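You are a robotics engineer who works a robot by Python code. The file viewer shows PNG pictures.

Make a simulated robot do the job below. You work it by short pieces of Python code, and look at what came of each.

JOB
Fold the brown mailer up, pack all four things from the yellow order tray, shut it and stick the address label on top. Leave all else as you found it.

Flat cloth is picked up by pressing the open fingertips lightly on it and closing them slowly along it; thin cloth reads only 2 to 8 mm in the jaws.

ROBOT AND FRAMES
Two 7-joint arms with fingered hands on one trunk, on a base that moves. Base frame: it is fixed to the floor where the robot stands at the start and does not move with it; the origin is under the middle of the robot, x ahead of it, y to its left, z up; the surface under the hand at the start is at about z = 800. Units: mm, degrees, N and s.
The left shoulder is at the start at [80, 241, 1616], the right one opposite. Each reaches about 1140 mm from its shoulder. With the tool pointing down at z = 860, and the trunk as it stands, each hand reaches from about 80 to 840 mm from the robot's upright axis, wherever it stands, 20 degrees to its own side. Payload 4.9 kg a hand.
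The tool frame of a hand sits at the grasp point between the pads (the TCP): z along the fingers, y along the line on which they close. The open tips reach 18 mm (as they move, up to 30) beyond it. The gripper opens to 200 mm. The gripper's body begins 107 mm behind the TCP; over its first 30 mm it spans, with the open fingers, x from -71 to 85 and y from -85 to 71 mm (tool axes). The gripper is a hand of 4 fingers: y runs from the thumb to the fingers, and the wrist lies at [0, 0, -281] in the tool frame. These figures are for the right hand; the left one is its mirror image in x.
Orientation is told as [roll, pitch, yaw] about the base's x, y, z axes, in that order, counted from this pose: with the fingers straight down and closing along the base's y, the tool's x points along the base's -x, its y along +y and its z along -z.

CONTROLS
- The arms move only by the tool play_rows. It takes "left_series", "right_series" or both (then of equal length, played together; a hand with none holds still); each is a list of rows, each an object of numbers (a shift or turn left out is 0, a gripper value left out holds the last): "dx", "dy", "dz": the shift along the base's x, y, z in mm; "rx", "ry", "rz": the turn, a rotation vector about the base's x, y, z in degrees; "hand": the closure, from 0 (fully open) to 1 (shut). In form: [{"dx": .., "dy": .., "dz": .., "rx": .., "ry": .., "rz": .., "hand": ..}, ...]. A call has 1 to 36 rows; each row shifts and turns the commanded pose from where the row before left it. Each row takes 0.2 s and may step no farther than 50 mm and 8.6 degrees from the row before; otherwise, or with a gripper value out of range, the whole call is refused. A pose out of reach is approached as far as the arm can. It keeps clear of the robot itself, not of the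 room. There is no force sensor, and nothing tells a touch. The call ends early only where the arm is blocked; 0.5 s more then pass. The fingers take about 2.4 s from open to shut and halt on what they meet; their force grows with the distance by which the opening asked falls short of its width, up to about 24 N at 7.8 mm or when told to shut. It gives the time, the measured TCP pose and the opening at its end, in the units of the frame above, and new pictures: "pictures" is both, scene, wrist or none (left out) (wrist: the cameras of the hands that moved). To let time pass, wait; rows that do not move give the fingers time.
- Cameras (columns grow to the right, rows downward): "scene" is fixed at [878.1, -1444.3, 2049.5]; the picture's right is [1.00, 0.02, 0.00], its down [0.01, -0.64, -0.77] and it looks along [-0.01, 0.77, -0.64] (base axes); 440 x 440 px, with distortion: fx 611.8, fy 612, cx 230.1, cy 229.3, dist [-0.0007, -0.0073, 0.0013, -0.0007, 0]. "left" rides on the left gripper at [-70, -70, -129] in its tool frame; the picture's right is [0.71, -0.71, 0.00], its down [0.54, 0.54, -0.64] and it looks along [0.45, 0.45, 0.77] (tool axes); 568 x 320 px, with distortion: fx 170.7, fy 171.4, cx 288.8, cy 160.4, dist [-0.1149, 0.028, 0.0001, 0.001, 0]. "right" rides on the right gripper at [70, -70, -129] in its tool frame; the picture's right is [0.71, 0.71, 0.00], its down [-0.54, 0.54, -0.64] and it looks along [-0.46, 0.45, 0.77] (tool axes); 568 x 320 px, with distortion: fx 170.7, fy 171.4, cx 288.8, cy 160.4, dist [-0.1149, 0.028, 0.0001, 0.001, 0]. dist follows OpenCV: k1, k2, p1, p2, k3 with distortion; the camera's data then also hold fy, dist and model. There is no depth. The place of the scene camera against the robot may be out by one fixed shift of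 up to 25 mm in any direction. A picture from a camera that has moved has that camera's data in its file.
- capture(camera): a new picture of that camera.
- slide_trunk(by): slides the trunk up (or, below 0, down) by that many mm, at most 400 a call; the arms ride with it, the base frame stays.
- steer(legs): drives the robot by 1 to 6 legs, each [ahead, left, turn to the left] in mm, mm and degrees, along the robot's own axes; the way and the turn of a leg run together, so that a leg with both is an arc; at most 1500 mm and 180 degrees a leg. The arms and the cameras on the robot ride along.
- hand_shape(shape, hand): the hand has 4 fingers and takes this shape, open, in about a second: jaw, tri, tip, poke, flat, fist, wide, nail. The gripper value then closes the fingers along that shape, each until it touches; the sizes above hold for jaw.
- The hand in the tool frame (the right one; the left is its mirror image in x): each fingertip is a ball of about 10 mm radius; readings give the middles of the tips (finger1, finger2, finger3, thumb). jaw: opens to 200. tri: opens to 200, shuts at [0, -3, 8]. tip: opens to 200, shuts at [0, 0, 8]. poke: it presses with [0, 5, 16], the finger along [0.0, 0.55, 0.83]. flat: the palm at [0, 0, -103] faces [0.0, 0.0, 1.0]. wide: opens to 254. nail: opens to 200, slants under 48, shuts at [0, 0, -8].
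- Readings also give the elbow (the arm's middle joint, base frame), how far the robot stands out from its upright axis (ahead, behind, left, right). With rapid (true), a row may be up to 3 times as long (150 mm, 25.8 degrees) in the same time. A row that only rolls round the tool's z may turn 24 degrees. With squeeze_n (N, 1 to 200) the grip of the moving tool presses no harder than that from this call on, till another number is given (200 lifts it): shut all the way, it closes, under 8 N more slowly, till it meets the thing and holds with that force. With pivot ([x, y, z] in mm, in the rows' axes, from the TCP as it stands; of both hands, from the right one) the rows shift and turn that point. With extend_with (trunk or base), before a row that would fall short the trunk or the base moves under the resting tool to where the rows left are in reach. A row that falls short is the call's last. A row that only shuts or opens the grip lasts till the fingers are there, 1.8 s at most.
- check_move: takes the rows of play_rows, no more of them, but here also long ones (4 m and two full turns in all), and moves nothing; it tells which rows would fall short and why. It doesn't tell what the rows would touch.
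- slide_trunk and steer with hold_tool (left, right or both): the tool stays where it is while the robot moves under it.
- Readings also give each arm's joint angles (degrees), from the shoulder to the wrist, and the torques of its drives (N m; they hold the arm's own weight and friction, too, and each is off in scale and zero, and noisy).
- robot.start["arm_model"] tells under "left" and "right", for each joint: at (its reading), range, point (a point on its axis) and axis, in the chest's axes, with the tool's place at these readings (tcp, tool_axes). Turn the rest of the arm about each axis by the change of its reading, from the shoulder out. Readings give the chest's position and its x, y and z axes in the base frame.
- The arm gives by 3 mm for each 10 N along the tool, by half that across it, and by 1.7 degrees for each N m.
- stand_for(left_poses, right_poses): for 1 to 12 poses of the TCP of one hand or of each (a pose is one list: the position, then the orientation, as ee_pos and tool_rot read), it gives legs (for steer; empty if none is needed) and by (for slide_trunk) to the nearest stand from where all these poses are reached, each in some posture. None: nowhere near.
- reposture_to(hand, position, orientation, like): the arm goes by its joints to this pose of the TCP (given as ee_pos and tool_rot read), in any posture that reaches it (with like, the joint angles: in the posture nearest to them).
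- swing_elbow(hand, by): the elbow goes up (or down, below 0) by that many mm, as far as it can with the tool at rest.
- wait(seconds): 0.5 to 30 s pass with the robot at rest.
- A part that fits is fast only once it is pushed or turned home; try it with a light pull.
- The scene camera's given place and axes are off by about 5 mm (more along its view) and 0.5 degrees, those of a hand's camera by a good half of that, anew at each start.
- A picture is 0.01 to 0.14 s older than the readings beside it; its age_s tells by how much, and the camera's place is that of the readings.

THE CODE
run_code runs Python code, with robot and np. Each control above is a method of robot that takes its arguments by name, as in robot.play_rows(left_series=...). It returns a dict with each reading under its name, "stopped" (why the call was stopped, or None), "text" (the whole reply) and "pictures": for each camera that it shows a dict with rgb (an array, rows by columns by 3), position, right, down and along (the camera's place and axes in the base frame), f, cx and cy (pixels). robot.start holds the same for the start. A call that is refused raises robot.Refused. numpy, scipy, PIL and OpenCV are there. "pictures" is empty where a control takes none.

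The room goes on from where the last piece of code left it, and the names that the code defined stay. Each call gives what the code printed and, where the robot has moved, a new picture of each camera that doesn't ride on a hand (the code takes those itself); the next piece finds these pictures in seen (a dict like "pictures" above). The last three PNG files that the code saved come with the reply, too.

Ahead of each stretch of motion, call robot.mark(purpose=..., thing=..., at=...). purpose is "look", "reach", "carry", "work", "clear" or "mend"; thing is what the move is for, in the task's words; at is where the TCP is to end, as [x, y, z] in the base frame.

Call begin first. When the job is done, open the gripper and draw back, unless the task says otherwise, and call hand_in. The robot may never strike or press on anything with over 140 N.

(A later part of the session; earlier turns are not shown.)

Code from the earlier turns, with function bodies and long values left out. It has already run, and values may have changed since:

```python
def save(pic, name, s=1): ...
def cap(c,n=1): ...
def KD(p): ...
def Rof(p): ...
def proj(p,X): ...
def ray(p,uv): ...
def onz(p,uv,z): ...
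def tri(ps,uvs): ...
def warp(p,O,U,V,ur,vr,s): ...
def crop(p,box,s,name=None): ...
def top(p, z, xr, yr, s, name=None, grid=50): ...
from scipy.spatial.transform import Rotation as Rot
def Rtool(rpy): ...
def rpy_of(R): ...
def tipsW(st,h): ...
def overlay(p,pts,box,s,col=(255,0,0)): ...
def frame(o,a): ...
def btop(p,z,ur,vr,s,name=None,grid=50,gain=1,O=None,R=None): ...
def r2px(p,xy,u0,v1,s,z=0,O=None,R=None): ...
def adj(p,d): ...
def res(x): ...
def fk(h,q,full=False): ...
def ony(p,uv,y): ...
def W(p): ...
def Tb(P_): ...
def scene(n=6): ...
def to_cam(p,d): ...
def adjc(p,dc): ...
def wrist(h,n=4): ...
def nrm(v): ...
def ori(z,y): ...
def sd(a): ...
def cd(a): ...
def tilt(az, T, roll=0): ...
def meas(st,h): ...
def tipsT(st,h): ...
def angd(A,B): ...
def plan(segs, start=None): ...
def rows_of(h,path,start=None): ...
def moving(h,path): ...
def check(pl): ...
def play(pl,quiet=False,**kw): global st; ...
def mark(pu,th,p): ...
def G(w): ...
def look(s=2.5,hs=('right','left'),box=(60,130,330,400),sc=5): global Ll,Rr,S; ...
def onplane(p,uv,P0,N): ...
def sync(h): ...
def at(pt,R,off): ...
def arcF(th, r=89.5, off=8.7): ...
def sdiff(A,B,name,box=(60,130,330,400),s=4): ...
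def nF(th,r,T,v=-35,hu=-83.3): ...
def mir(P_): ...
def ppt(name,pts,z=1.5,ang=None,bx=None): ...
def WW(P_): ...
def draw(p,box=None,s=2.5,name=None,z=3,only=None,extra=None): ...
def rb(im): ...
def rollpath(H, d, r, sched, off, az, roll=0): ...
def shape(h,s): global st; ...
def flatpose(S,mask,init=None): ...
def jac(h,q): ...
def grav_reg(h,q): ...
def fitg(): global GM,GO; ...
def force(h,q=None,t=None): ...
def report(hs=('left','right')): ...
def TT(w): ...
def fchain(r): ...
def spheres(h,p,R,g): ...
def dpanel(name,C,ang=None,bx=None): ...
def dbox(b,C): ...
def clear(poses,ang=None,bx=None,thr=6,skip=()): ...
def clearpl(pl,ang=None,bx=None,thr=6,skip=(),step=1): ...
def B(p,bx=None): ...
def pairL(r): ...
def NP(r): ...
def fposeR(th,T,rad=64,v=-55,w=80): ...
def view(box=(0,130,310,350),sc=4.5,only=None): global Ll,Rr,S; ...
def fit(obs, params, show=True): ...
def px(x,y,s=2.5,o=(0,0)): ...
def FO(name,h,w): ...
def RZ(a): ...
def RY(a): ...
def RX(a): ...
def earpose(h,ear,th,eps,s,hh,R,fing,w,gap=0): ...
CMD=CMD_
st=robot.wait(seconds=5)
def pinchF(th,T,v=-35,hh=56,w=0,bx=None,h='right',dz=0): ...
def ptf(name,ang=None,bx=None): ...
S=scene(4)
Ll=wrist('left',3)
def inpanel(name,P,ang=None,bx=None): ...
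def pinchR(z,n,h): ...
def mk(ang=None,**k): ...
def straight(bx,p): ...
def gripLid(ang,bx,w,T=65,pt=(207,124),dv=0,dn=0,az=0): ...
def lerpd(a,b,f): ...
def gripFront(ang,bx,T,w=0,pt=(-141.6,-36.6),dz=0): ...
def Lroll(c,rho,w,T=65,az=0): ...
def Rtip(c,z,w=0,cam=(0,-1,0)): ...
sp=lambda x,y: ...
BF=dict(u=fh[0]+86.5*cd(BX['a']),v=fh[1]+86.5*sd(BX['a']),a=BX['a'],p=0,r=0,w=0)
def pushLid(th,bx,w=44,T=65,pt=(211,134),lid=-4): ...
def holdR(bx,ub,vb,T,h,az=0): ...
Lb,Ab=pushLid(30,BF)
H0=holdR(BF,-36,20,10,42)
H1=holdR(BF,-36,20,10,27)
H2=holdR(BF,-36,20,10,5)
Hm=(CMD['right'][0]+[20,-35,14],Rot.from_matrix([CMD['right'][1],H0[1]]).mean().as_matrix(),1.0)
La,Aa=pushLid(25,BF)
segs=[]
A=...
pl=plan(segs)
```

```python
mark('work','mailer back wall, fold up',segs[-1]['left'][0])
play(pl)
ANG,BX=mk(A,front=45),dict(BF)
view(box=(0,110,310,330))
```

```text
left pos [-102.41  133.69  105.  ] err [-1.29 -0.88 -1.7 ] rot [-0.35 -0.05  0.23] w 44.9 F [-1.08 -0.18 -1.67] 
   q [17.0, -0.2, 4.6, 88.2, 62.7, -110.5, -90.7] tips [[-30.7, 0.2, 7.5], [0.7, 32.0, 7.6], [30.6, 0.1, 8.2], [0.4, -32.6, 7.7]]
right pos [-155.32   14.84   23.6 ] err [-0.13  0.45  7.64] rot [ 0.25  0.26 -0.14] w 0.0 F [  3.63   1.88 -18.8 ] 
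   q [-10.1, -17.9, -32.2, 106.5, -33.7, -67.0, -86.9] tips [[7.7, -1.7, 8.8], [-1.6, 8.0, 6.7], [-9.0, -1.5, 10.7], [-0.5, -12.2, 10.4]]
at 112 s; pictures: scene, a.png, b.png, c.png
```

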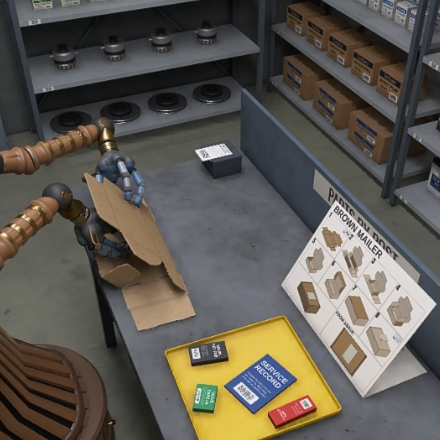

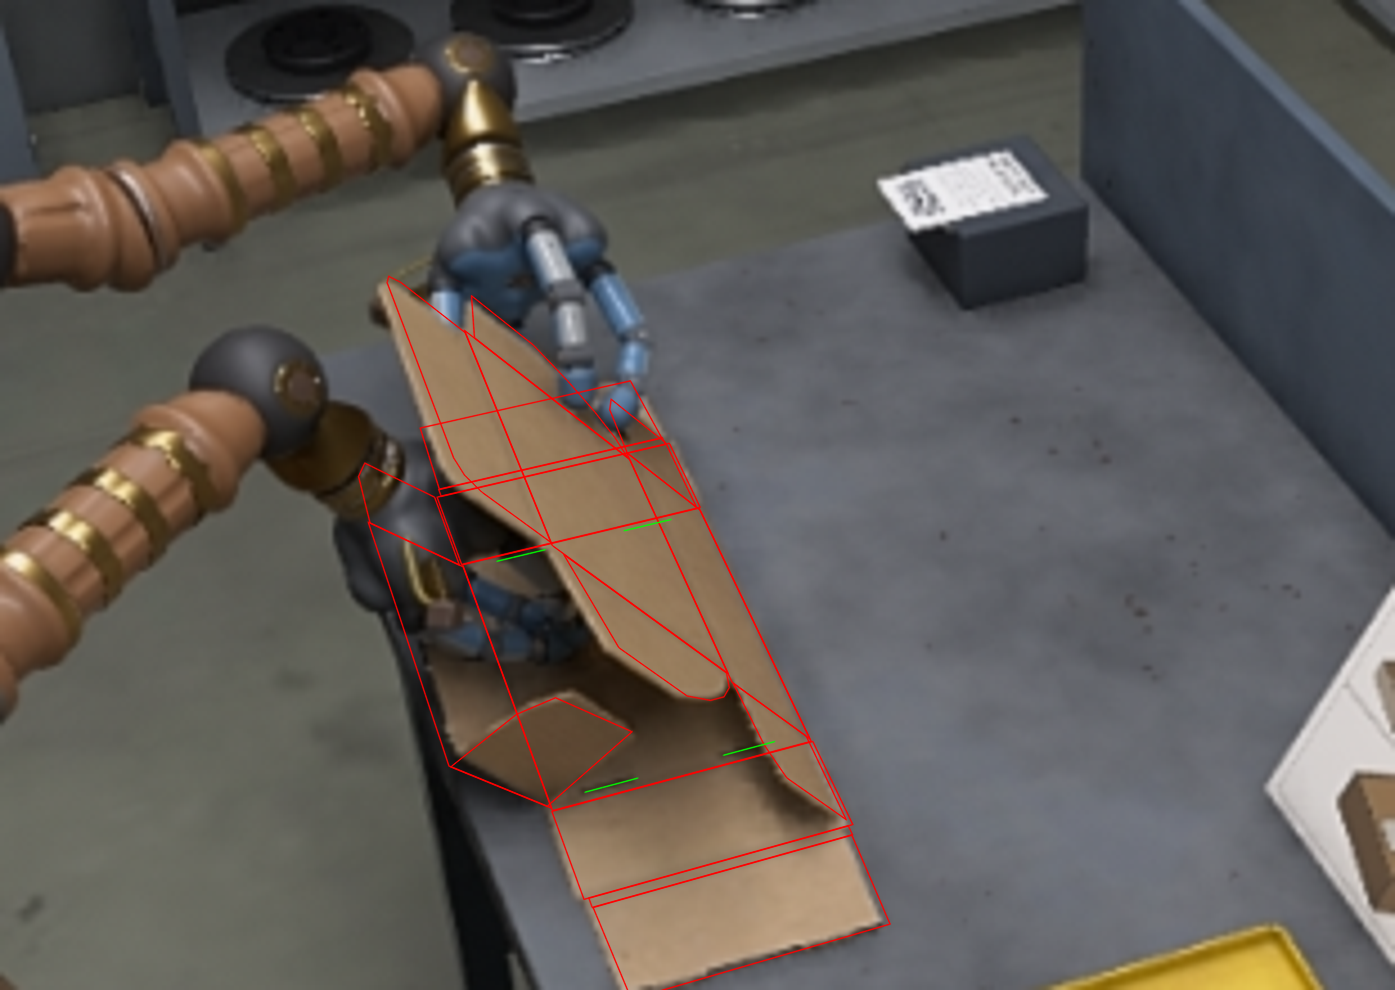

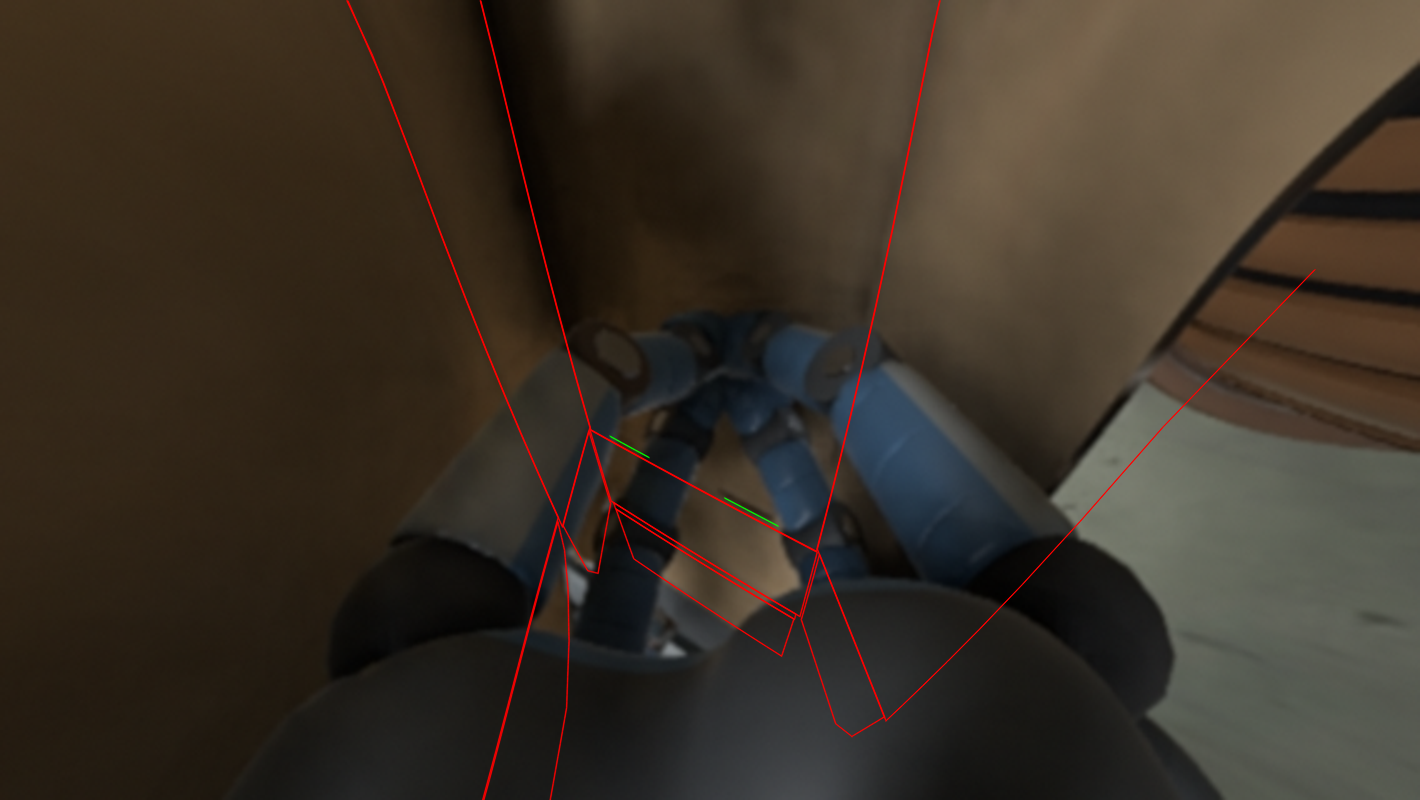

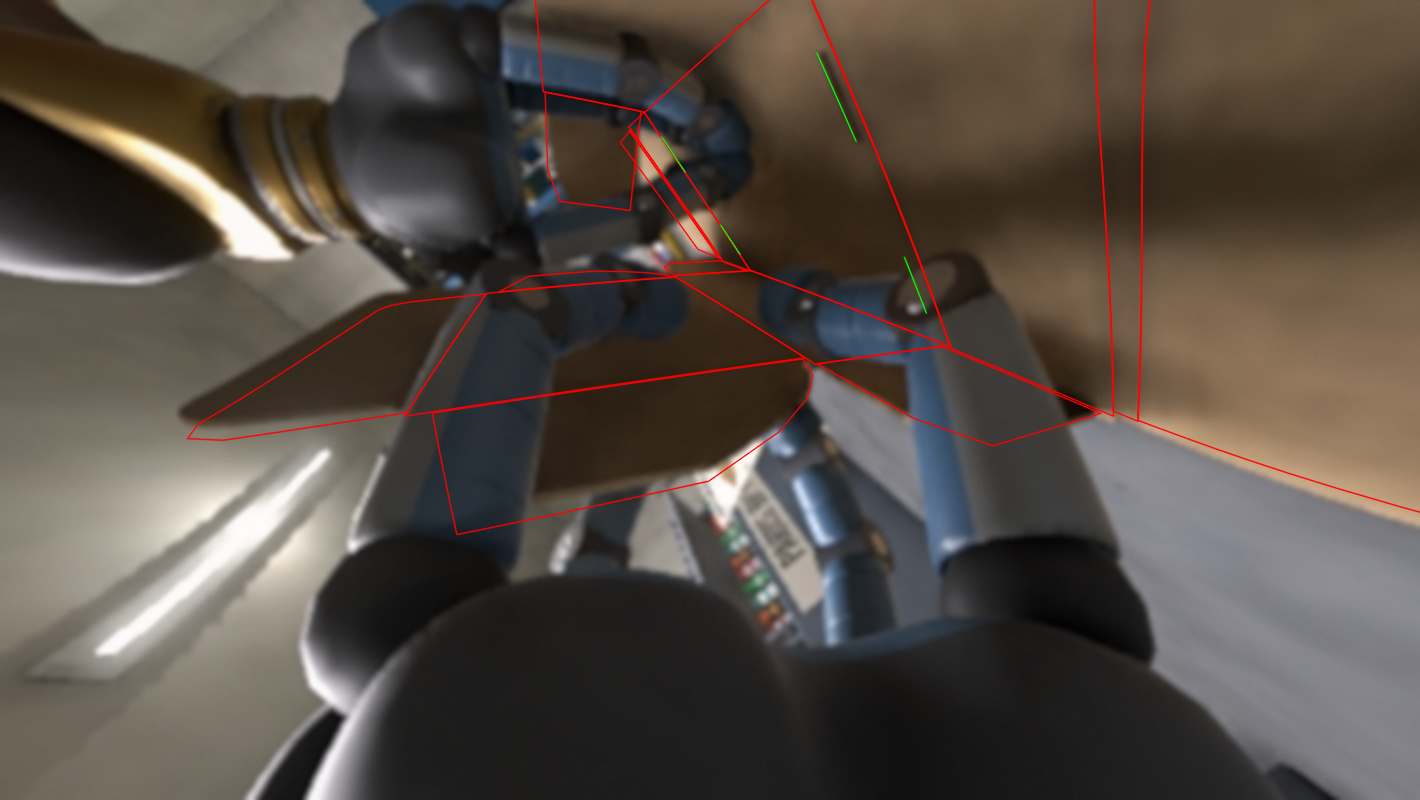

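```python
l,A=pushLid(136,BF,pt=(213,133),lid=0); r=holdR(BF,-43,23,38,9)
print(clear({'left':l,'right':r},A,BF,thr=3,skip=('base','table','front')))
mark('work','mailer back wall, set the crease',l[0])
play(plan([dict(left=l,right=r,n=3),dict(n=2)]))
ANG=mk(A,front=40)
view(box=(0,110,310,330))
```

```text
['l:f3tip-dL 3', 'r:body-lid -8', 'r:body-tuck -3']
left pos [-117.68  136.33   89.1 ] err [-0.9  -0.25 -1.96] rot [-0.31  0.16  0.28] w 44.6 F [-2.53 -0.59 -3.8 ] 
   q [17.3, -1.5, 5.2, 87.6, 61.8, -110.5, -102.7] tips [[-30.7, 0.2, 7.5], [1.4, 33.0, 8.9], [31.5, 1.3, 8.3], [0.4, -32.6, 7.7]]
right pos [-157.61   13.9    22.5 ] err [ 0.09 -0.6   6.41] rot [ 0.23 -0.18 -0.12] w 0.0 F [  0.83   0.32 -14.26] 
   q [-11.0, -19.6, -32.3, 105.6, -39.3, -62.6, -83.1] tips [[7.7, -1.7, 8.8], [-1.6, 8.0, 6.7], [-9.0, -1.5, 10.7], [-0.5, -12.2, 10.4]]
at 113 s; pictures: scene, a.png, b.png, c.png
```

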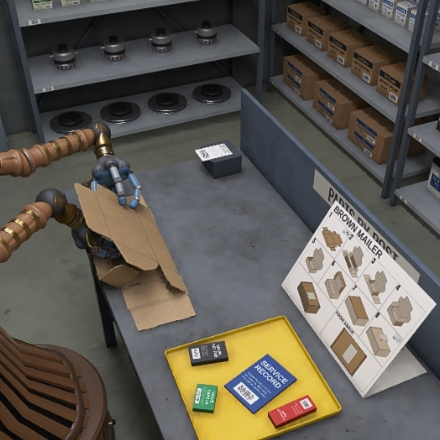

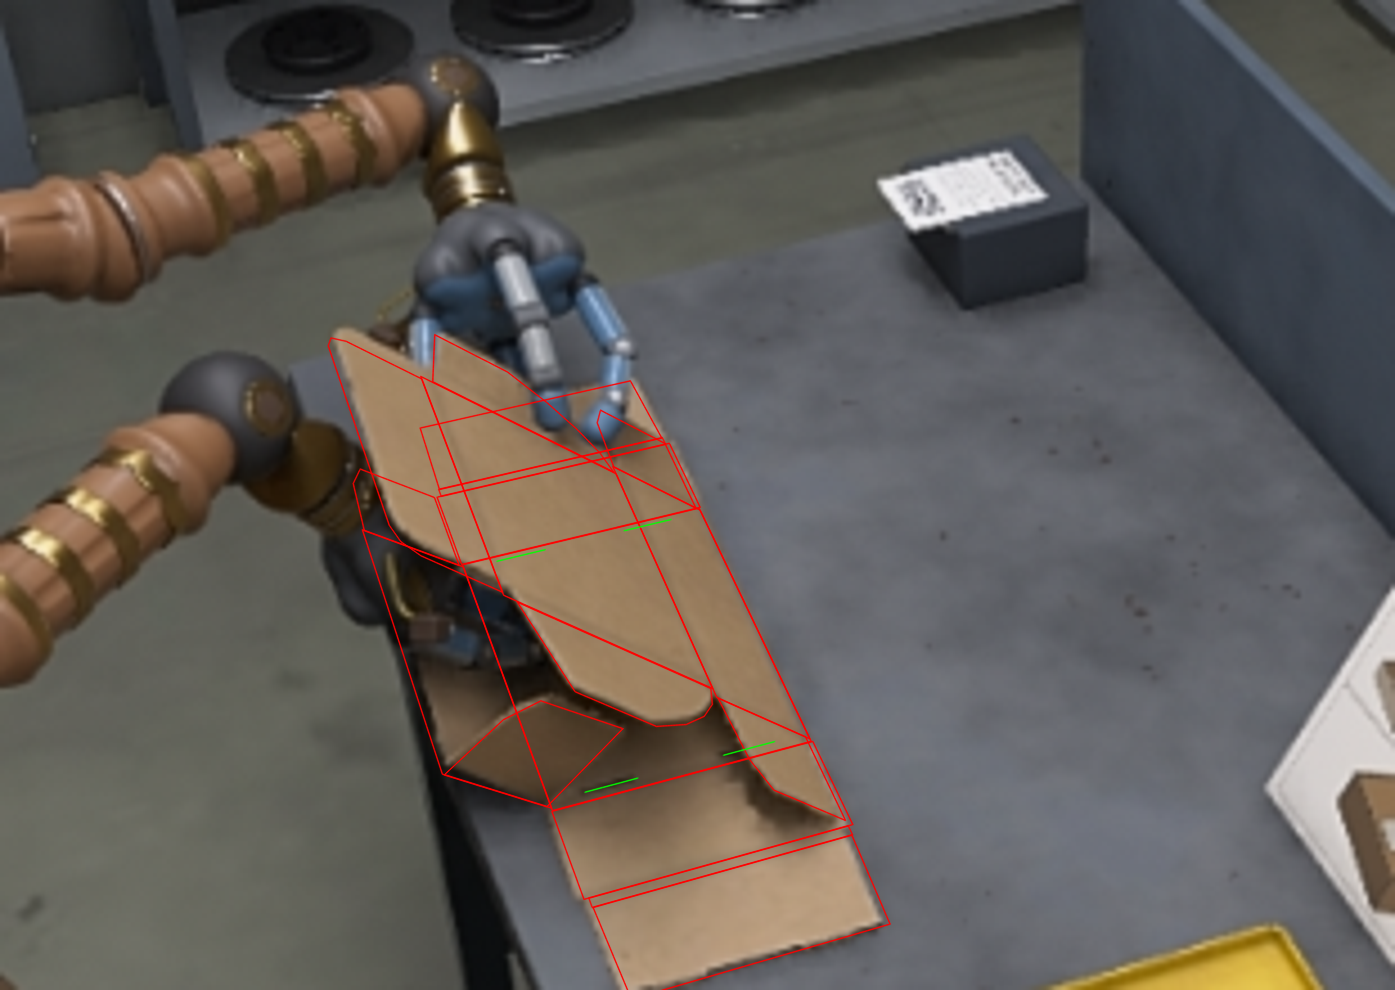

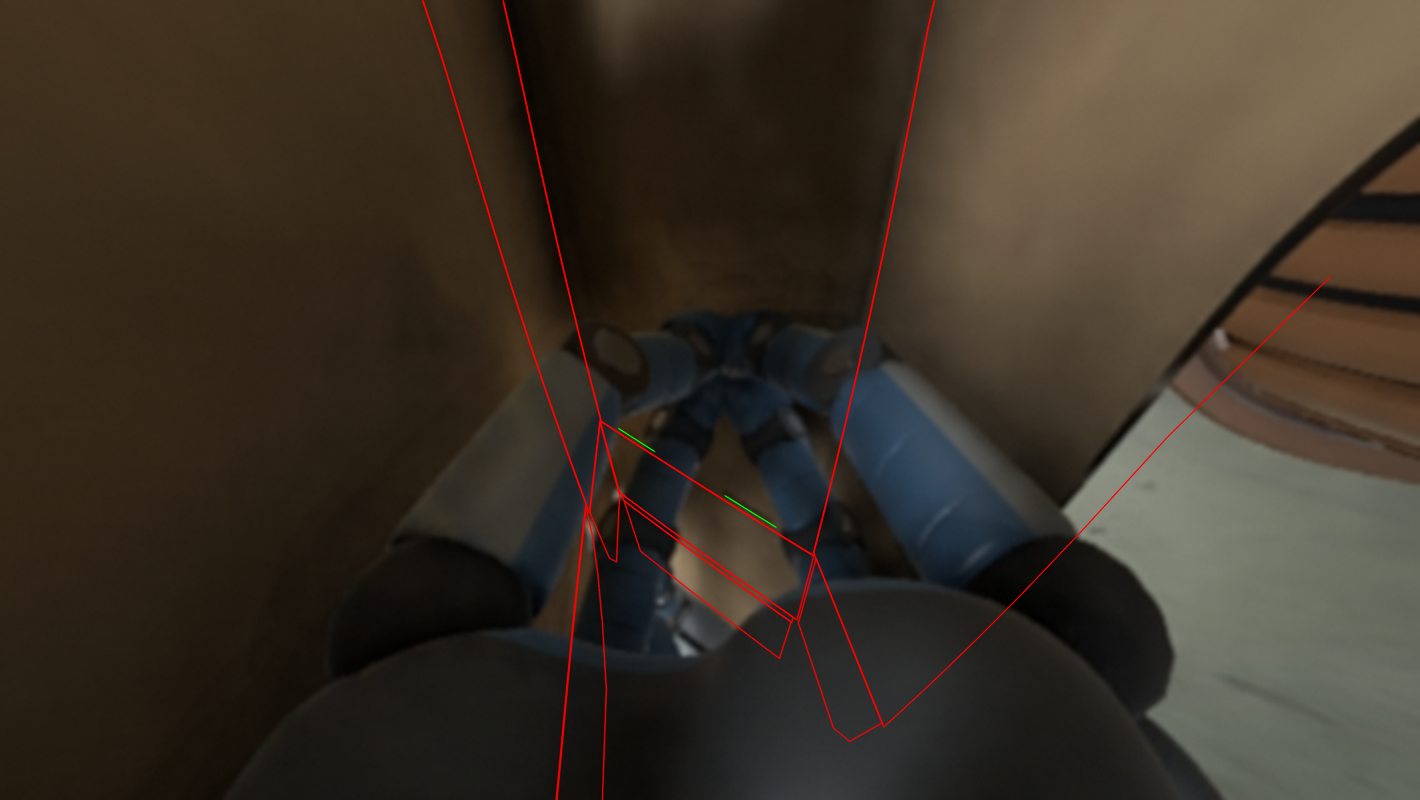

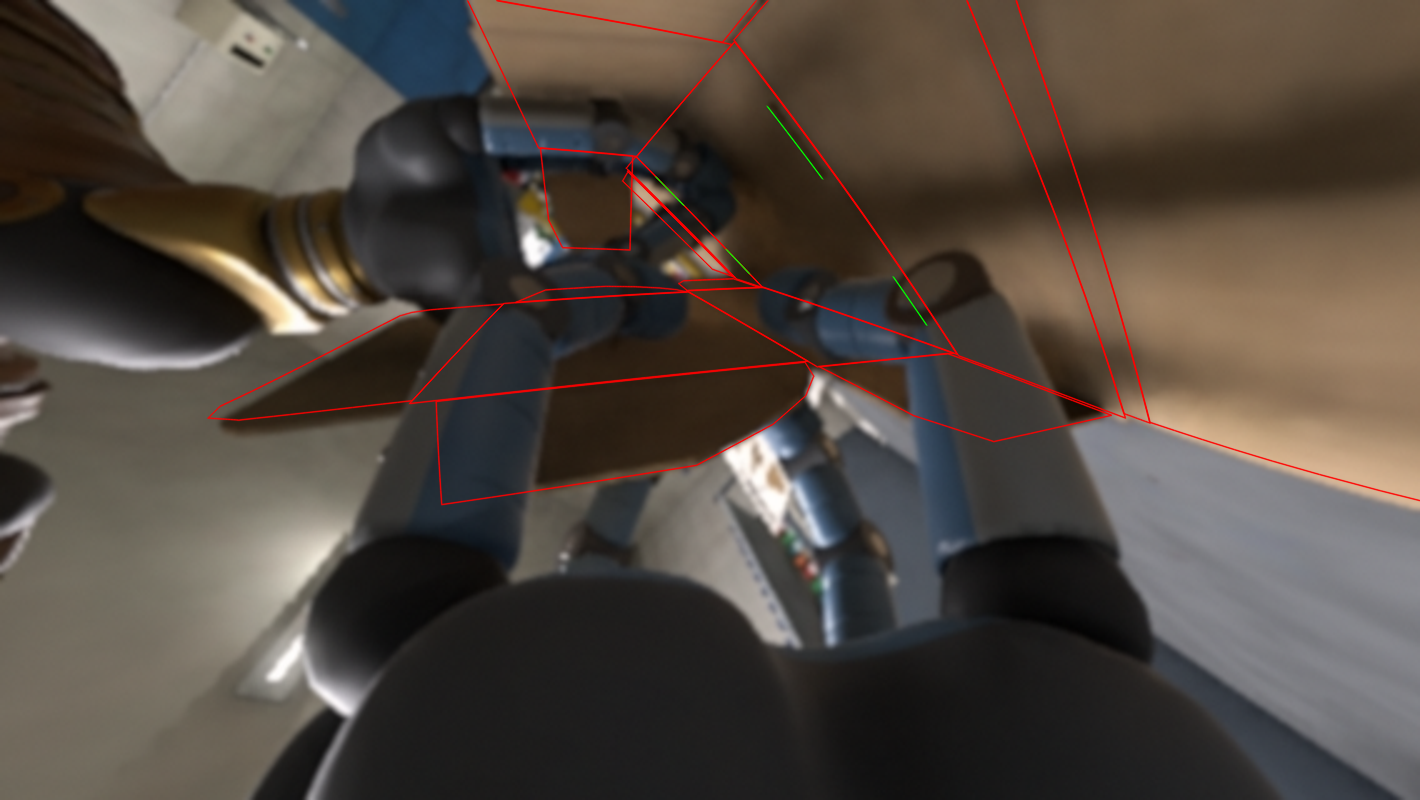

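```python
segs=[]
ths=[128,119,110,101,92,83,74,66,59]
for i,th in enumerate(ths):
    l,A=pushLid(th,BF,pt=(213-4*max(0,i-5),133+3*max(0,i-5)),lid=-2)
    f=np.clip((th-80)/(136-80),0,1)
    r=holdR(BF,-36-7*f,23,10+28*f,5+4*f)
    segs.append(dict(left=l,right=r,w=8.6))
pl=plan(segs); print(len(pl['left']))
mark('work','mailer back wall, let it spring back',segs[-1]['left'][0])
play(pl)
ANG=mk(A,front=62,back=62)
view(box=(0,110,310,330))
```

```text
10
left pos [ 33.13 126.36 108.2 ] err [-0.2  -1.03 -1.24] rot [-0.41  0.43 -0.2 ] w 45.2 F [-0.42 -0.34 -0.35] 
   q [12.9, 17.0, 4.4, 67.2, 61.1, -104.9, -28.2] tips [[-30.7, 0.2, 7.5], [-1.2, 31.4, 7.3], [31.6, 0.5, 7.8], [0.4, -32.6, 7.7]]
right pos [-146.06   13.72   21.6 ] err [ 0.67 -0.29  7.74] rot [ 0.12  0.32 -0.16] w 0.0 F [  4.39   1.57 -24.79] 
   q [-6.2, -5.4, -32.0, 103.6, -9.1, -91.5, -95.5] tips [[7.7, -1.7, 8.8], [-1.6, 8.0, 6.7], [-9.0, -1.5, 10.7], [-0.5, -12.2, 10.4]]
at 115 s; pictures: scene, a.png, b.png, c.png
```

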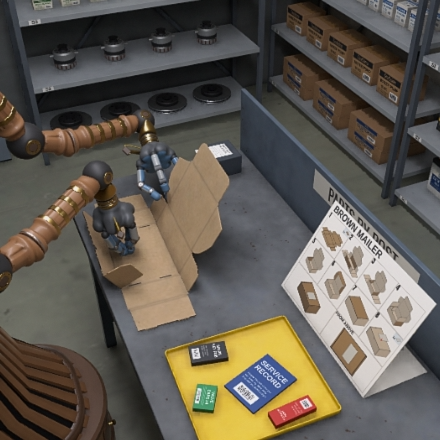

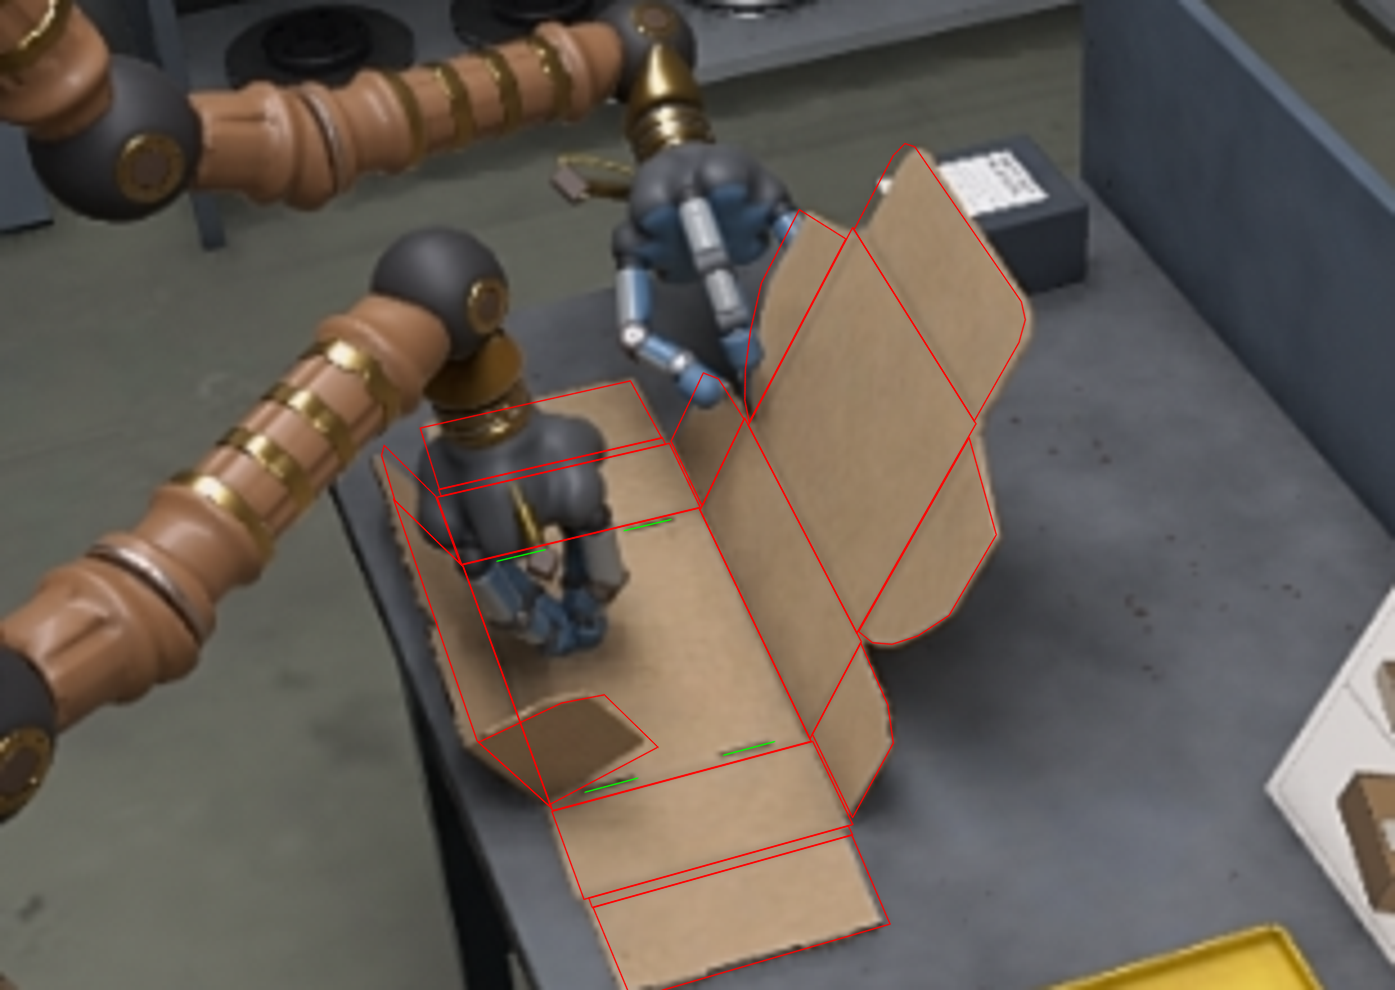

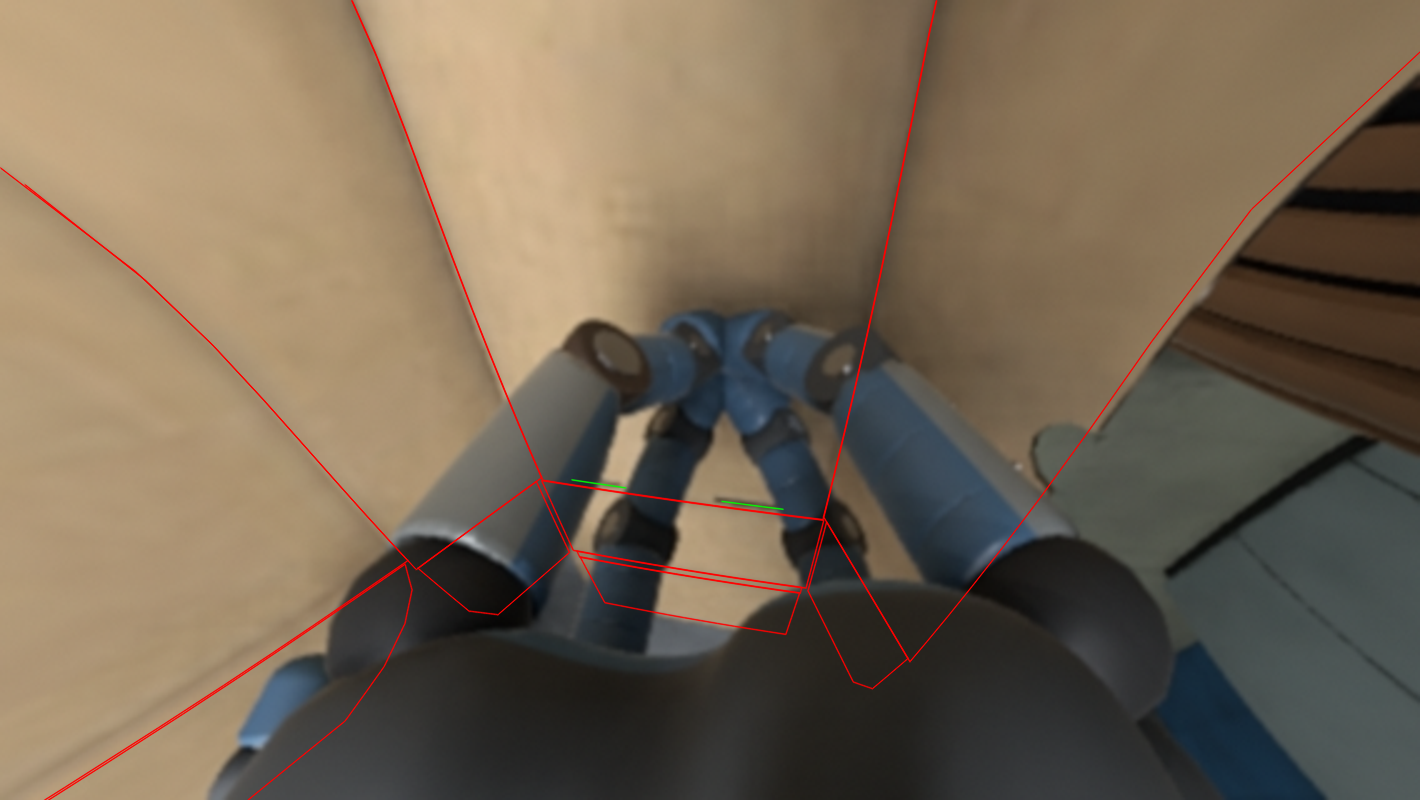

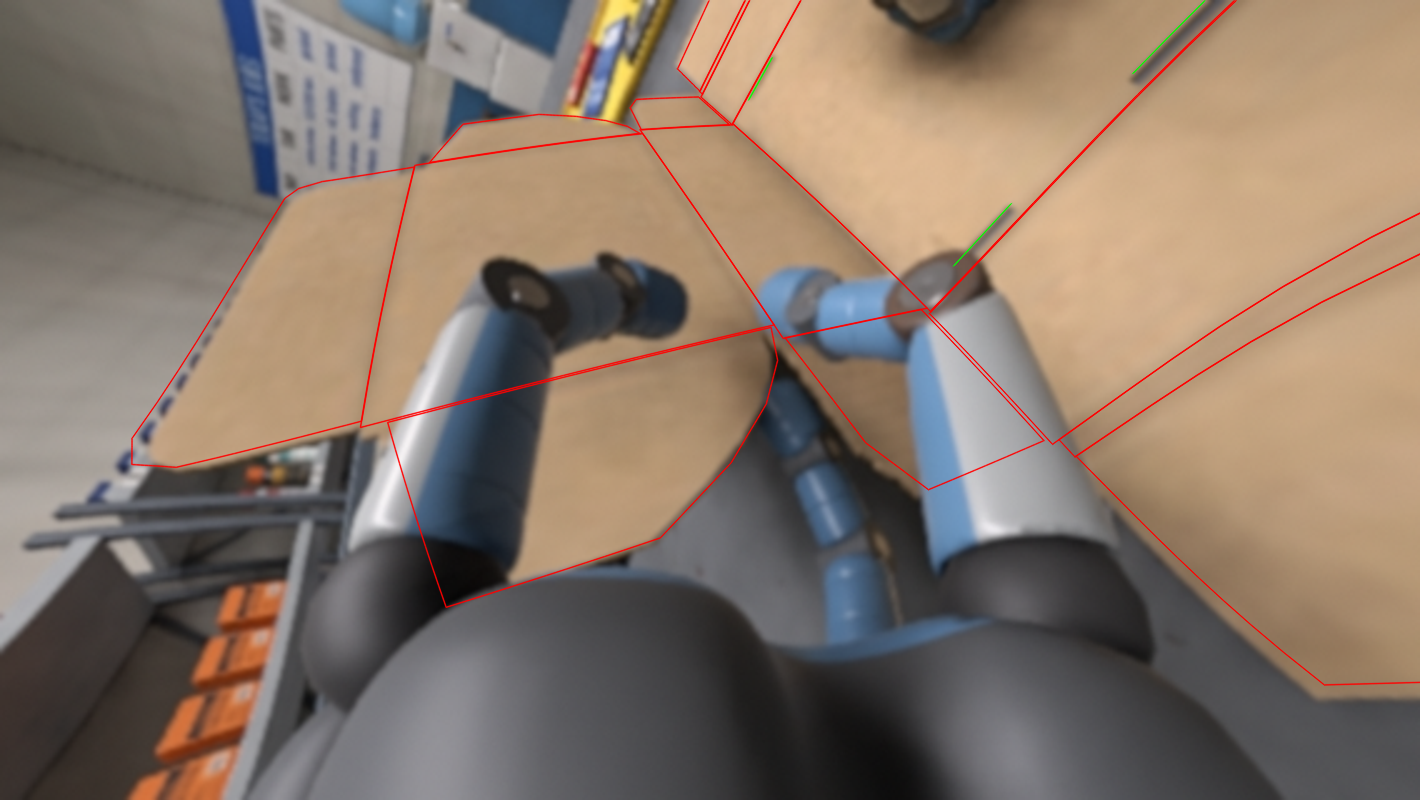

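```python
def touchpose(h,panel,pt,ang,bx,R,w=0,side=-1,gap=0,off=(0,0,9),rng=(60,8)):
    # put the tip cluster on the panel's normal through pt so that the hand just touches the panel
    Rp,_=ptf(panel,ang,bx); n=Rp[:,2]*side; c0=ppt(panel,[pt],1.5,ang,bx)[0]
    for d in np.arange(rng[0],rng[1],-0.5):
        p=at(c0+n*d,R,off); C,r,nm=spheres(h,p,R,G(w))
        dd=dpanel(panel,C,ang,bx)-r
        if dd.min()<=0: break
    return (at(c0+n*(d+gap),R,off),R,G(w)),d,nm[dd.argmin()]
def Lori(T,az=0,rho=0,bx=None):
    a=(bx or BX)['a']; z=RZ(a+az)@np.array([0,-sd(T),-cd(T)]); return pinchR(z,RZ(a+az)@np.array([-sd(rho),0,cd(rho)]),'left')
A0=mk(back=59,lid=-2,front=60)
pathB=[]
for th,ep,T,rho,gap in [(59,0,58,40,8),(75,0,58,35,0),(90,3,58,30,0),(84,30,56,25,0),(74,60,54,20,0),(61,90,52,15,0),(53,112,50,10,0),(46,133,50,10,0)]:
    A=mk(A0,back=th,eBL=ep); R=Lori(T,0,rho)
    p,d,nm=touchpose('left','eBL',(86+52,128+58),A,BX,R,gap=gap); p=(p[0]+[0,1,2],p[1],p[2])
    pathB.append((p,A)); print(th,ep,p[0].round(0),d,nm,clear({'left':p,'right':CMD['right']},A,BX,thr=6,skip=('base',)))
```

```text
59 0 [ 69. 175.  18.] 60.0 th1 ['l:th1-eBL 3', 'l:f30-table -10', 'r:f1tip-table -6']
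75 0 [ 56. 175.  43.] 60.0 th1 ['l:th1-eBL -3', 'l:f30-table 1', 'r:f1tip-table -6']
90 3 [ 31. 179.  60.] 50.0 th1 ['l:th1-eBL 0', 'r:f1tip-table -6']
84 30 [ -7. 189.  60.] 37.0 th1 ['l:th1-eBL 0', 'r:f1tip-table -6']
74 60 [-39. 169.  70.] 22.0 th2 ['l:th2-eBL 0', 'r:f1tip-table -6']
61 90 [-43. 139.  83.] 18.0 f1tip ['l:f1tip-eBL 1', 'r:f1tip-table -6']
53 112 [-35. 115.  87.] 17.5 f1tip ['l:f1tip-eBL 1', 'r:f1tip-table -6']
46 133 [-22.  92.  84.] 15.5 f2tip ['l:f2tip-eBL 1', 'r:f1tip-table -6']
at 115 s; pictures: none, as the robot has not moved
```

```python
def fingerpose(h,panel,pt,ang,bx,R,fing,w,side=-1,gap=0):
    c=ppt(panel,[pt],1.5+side*(12+gap),ang,bx)[0]; return (at(c,R,FO(fing,h,w)),R,G(w))
pathB=[]
for th,ep,T,rho,hh,s,gap in [(57,0,62,57,90,40,0),(58,0,60,58,66,52,0),(76,0,60,70,64,54,0),(92,4,60,80,63,56,0),(88,30,58,75,62,58,0),(77,60,56,65,61,60,0),(62,90,54,55,60,60,0),(53,112,52,48,58,60,0),(45,133,52,45,58,58,0)]:
    A=mk(A0,back=th,eBL=ep); R=Lori(T,0,rho)
    p=fingerpose('left','eBL',(86+hh,128+s),A,BX,R,'f2',44,gap=gap); p=(p[0]+[0,1,2],p[1],p[2])
    pathB.append((p,A)); print(th,ep,p[0].round(0),clear({'left':p,'right':CMD['right']},A,BX,thr=6,skip=('base',)))
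pl=plan([dict(left=p,v=25) for p,A in pathB]); check(pl)
```

```text
57 0 [ 12. 162.  69.] ['l:f3tip-eBL -1', 'r:f1tip-table -6']
58 0 [ -1. 176.  49.] ['l:f3tip-eBL -1', 'l:f30-table -1', 'r:f1tip-table -6']
76 0 [-17. 181.  54.] ['l:f3tip-eBL -5', 'r:f1tip-table -6']
92 4 [-35. 187.  54.] ['l:f3tip-eBL -6', 'r:f1tip-table -6']
88 30 [-59. 187.  56.] ['l:f2tip-eBL 0', 'r:f1tip-table -6']
77 60 [-76. 170.  67.] ['l:f2tip-eBL 1', 'r:f1tip-table -6']
62 90 [-73. 139.  82.] ['l:f2tip-eBL 1', 'r:f1tip-table -6']
53 112 [-63. 113.  87.] ['l:f2tip-eBL 1', 'r:f1tip-table -6']
45 133 [-46.  92.  82.] ['l:f2tip-eBL 2', 'r:f1tip-table -6', 'LR thtip-f30 22']
left 18 rows: every row is in reach
left fingertips at the last pose, as now bent (base frame): [[626.0, 35.0, 900.0], [652.0, 63.0, 879.0], [619.0, 74.0, 850.0], [592.0, 45.0, 872.0]]
at 115 s; pictures: scene
```

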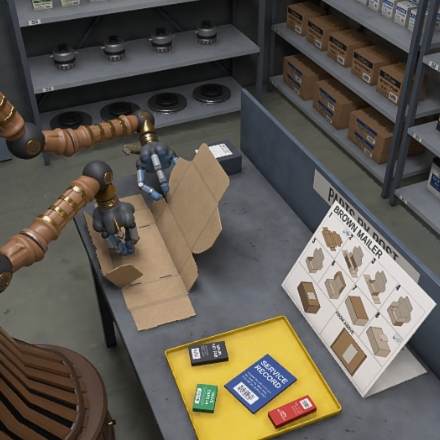

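```python
pathB=[]
for th,ep,T,rho,hh,s,gap in [(58,0,62,58,92,40,0),(65,0,60,65,70,52,0),(78,0,60,77,65,54,0),(92,4,60,87,63,56,0),(88,30,58,78,62,58,0),(77,60,56,65,61,60,0),(62,90,54,55,60,60,0),(53,112,52,48,58,60,0),(45,133,52,45,58,58,0)]:
    A=mk(A0,back=th,eBL=ep); R=Lori(T,0,rho)
    p=fingerpose('left','eBL',(86+hh,128+s),A,BX,R,'f2',44,gap=gap); p=(p[0]+[0,1,2],p[1],p[2]); pathB.append((p,A))
mark('work','mailer, left back ear, fold in',pathB[6][0][0])
play(plan([dict(left=p,v=28) for p,A in pathB[:7]]))
ANG=pathB[6][1]
view(box=(0,110,310,330))
```

```text
left pos [-75.23 136.98  80.7 ] err [-2.15 -1.82 -1.74] rot [0.02 0.17 0.35] w 44.9 F [-1.   -0.23  0.25] 
   q [16.2, 1.6, 1.5, 89.7, 52.5, -106.7, -26.3] tips [[-30.7, 0.2, 7.5], [-2.0, 29.6, 7.0], [31.5, 1.0, 7.8], [0.4, -32.6, 7.7]]
right pos [-146.01   13.81   21.6 ] err [ 0.72 -0.2   7.74] rot [ 0.12  0.32 -0.16] w 0.0 F [  3.16   0.67 -21.27] 
   q [-6.2, -5.3, -32.0, 103.5, -9.0, -91.4, -95.5] tips [[7.7, -1.7, 8.8], [-1.6, 8.0, 6.7], [-9.0, -1.5, 10.7], [-0.5, -12.2, 10.4]]
at 119 s; pictures: scene, a.png, b.png, c.png
```

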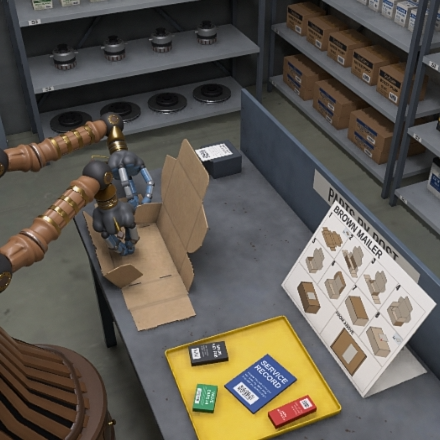

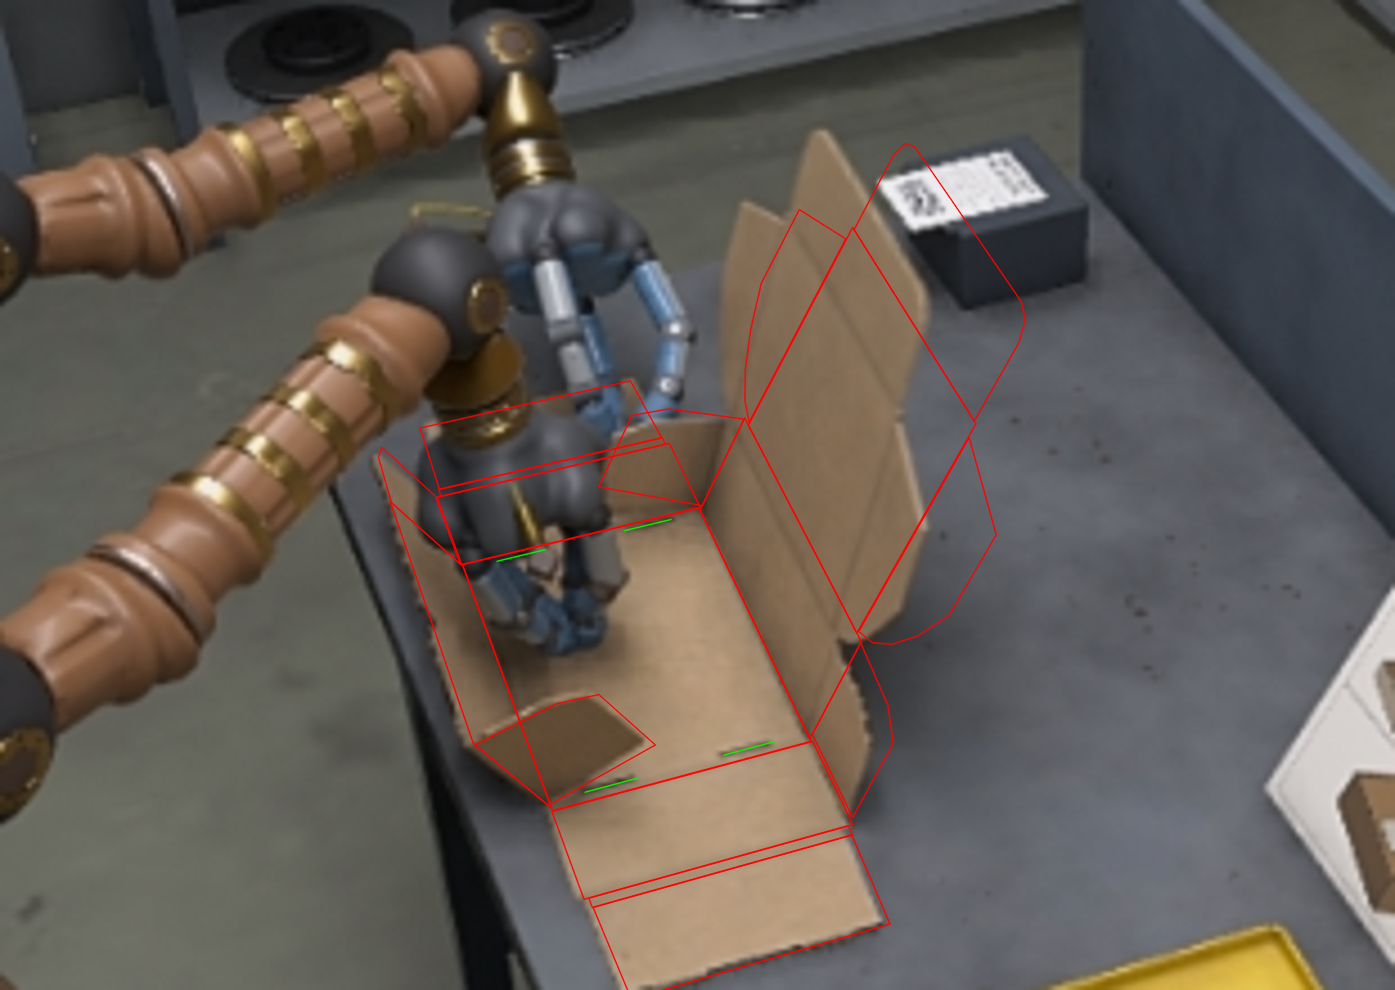

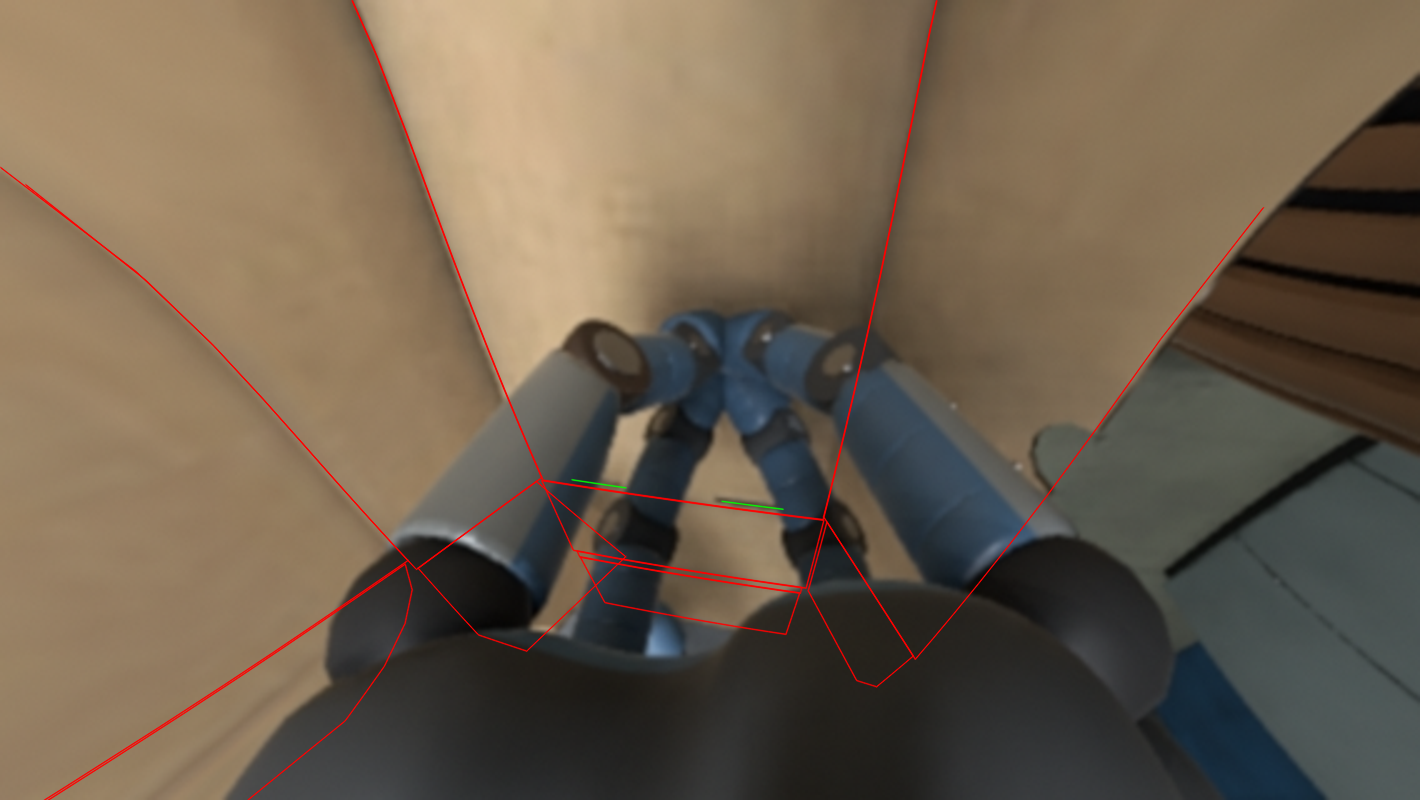

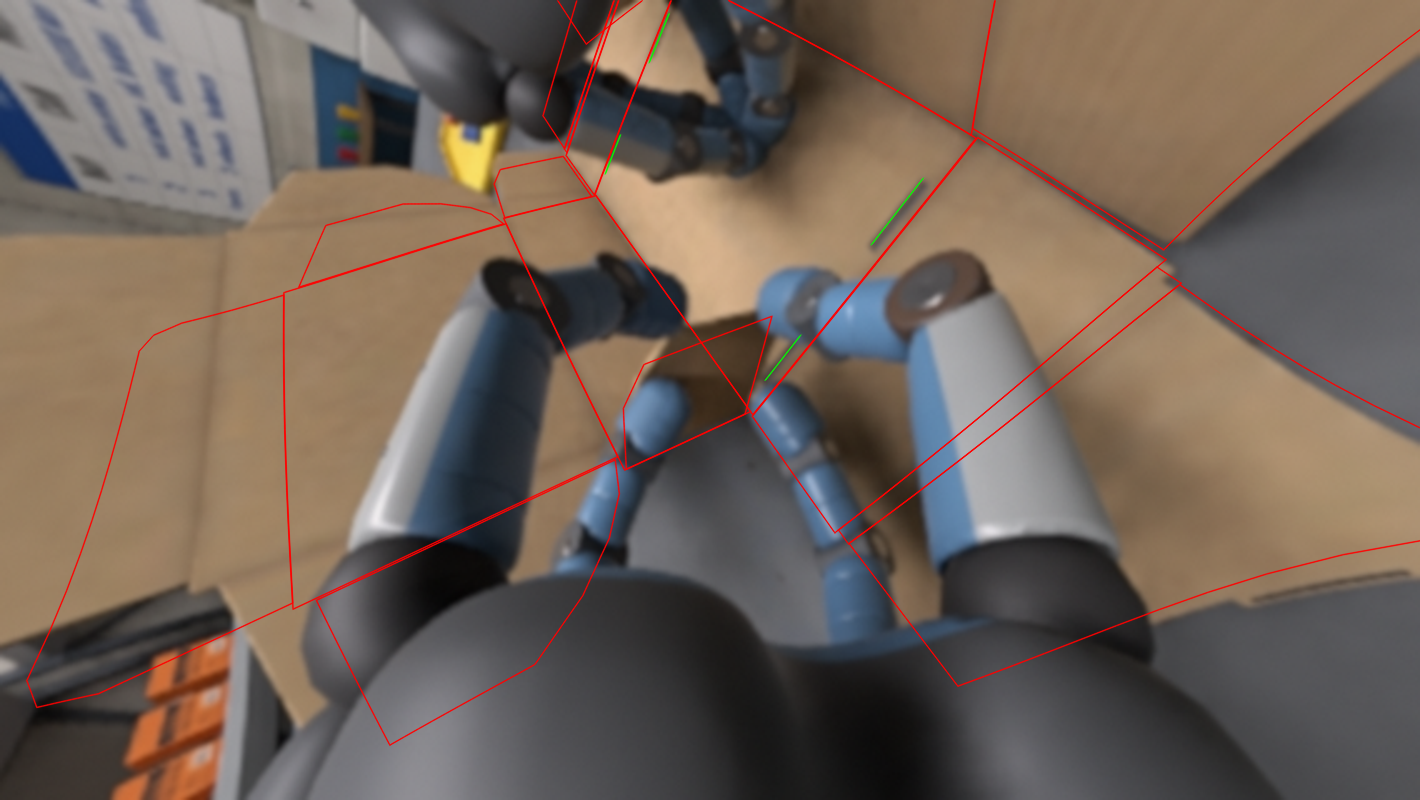

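```python
obs=[(S,'dL',(305,194),sp(743,203)),(S,'dR',(305,-194),sp(925,525)),(S,'lid',(168,-122),sp(838,641)),(S,'eBL',(152,210),sp(615,432)),(Ll,'eBL',(90,210),px(775,312))]
ANG,_=fit(obs,['back','lid','eBL'])
print(inpanel('eBL',tipsT(st,'left')[1]).round(1))
pathB=[]
for th,ep,T,rho,hh,s in [(67,105,53,50,64,55),(60,120,52,47,61,57),(53,134,52,45,59,58)]:
    A=mk(ANG,back=th,eBL=ep); R=Lori(T,0,rho)
    p=fingerpose('left','eBL',(86+hh,128+s),A,BX,R,'f2',44); p=(p[0]+[1,1,1],p[1],p[2]); pathB.append((p,A)); print(p[0].round(0),clear({'left':p,'right':CMD['right']},A,BX,thr=4,skip=('base','table')))
mark('work','mailer, left back ear, over-fold',pathB[-1][0][0])
play(plan([dict(left=p,v=16) for p,A in pathB]))
ANG=pathB[-1][1]
view(box=(0,110,310,330))
```

```text
{'back': np.float64(66.7), 'lid': np.float64(9.8), 'eBL': np.float64(92.0)} res [ 0.9  0.2  0.7 -0.8 -0.2 -0.6  0.9 -1.9 -1.8  1.4 -1.4 -1.3  0.3  2.2 -1.3]
[150.4 187.7 -11.9]
[-75. 123.  83.] ['l:f2tip-eBL 1']
[-67. 106.  84.] ['l:f2tip-eBL 1']
[-55.  91.  82.] ['l:f2tip-eBL 1', 'LR thtip-f30 16']
left pos [-55.39  91.34  79.6 ] err [-0.58 -0.11 -2.1 ] rot [ 0.14 -0.25 -0.  ] w 45.0 F [ 0.12 -0.59 -0.23] 
   q [12.5, 2.1, -1.7, 89.9, 51.5, -101.4, -13.5] tips [[-30.7, 0.2, 7.5], [-0.3, 31.1, 7.1], [31.5, 1.0, 7.8], [0.4, -32.6, 7.7]]
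right pos [-146.01   13.81   21.6 ] err [ 0.72 -0.2   7.74] rot [ 0.12  0.32 -0.16] w 0.0 F [  4.16   1.43 -26.31] 
   q [-6.2, -5.3, -32.0, 103.5, -9.0, -91.4, -95.5] tips [[7.7, -1.7, 8.8], [-1.6, 8.0, 6.7], [-9.0, -1.5, 10.7], [-0.5, -12.2, 10.4]]
at 121 s; pictures: scene, a.png, b.png, c.png
```

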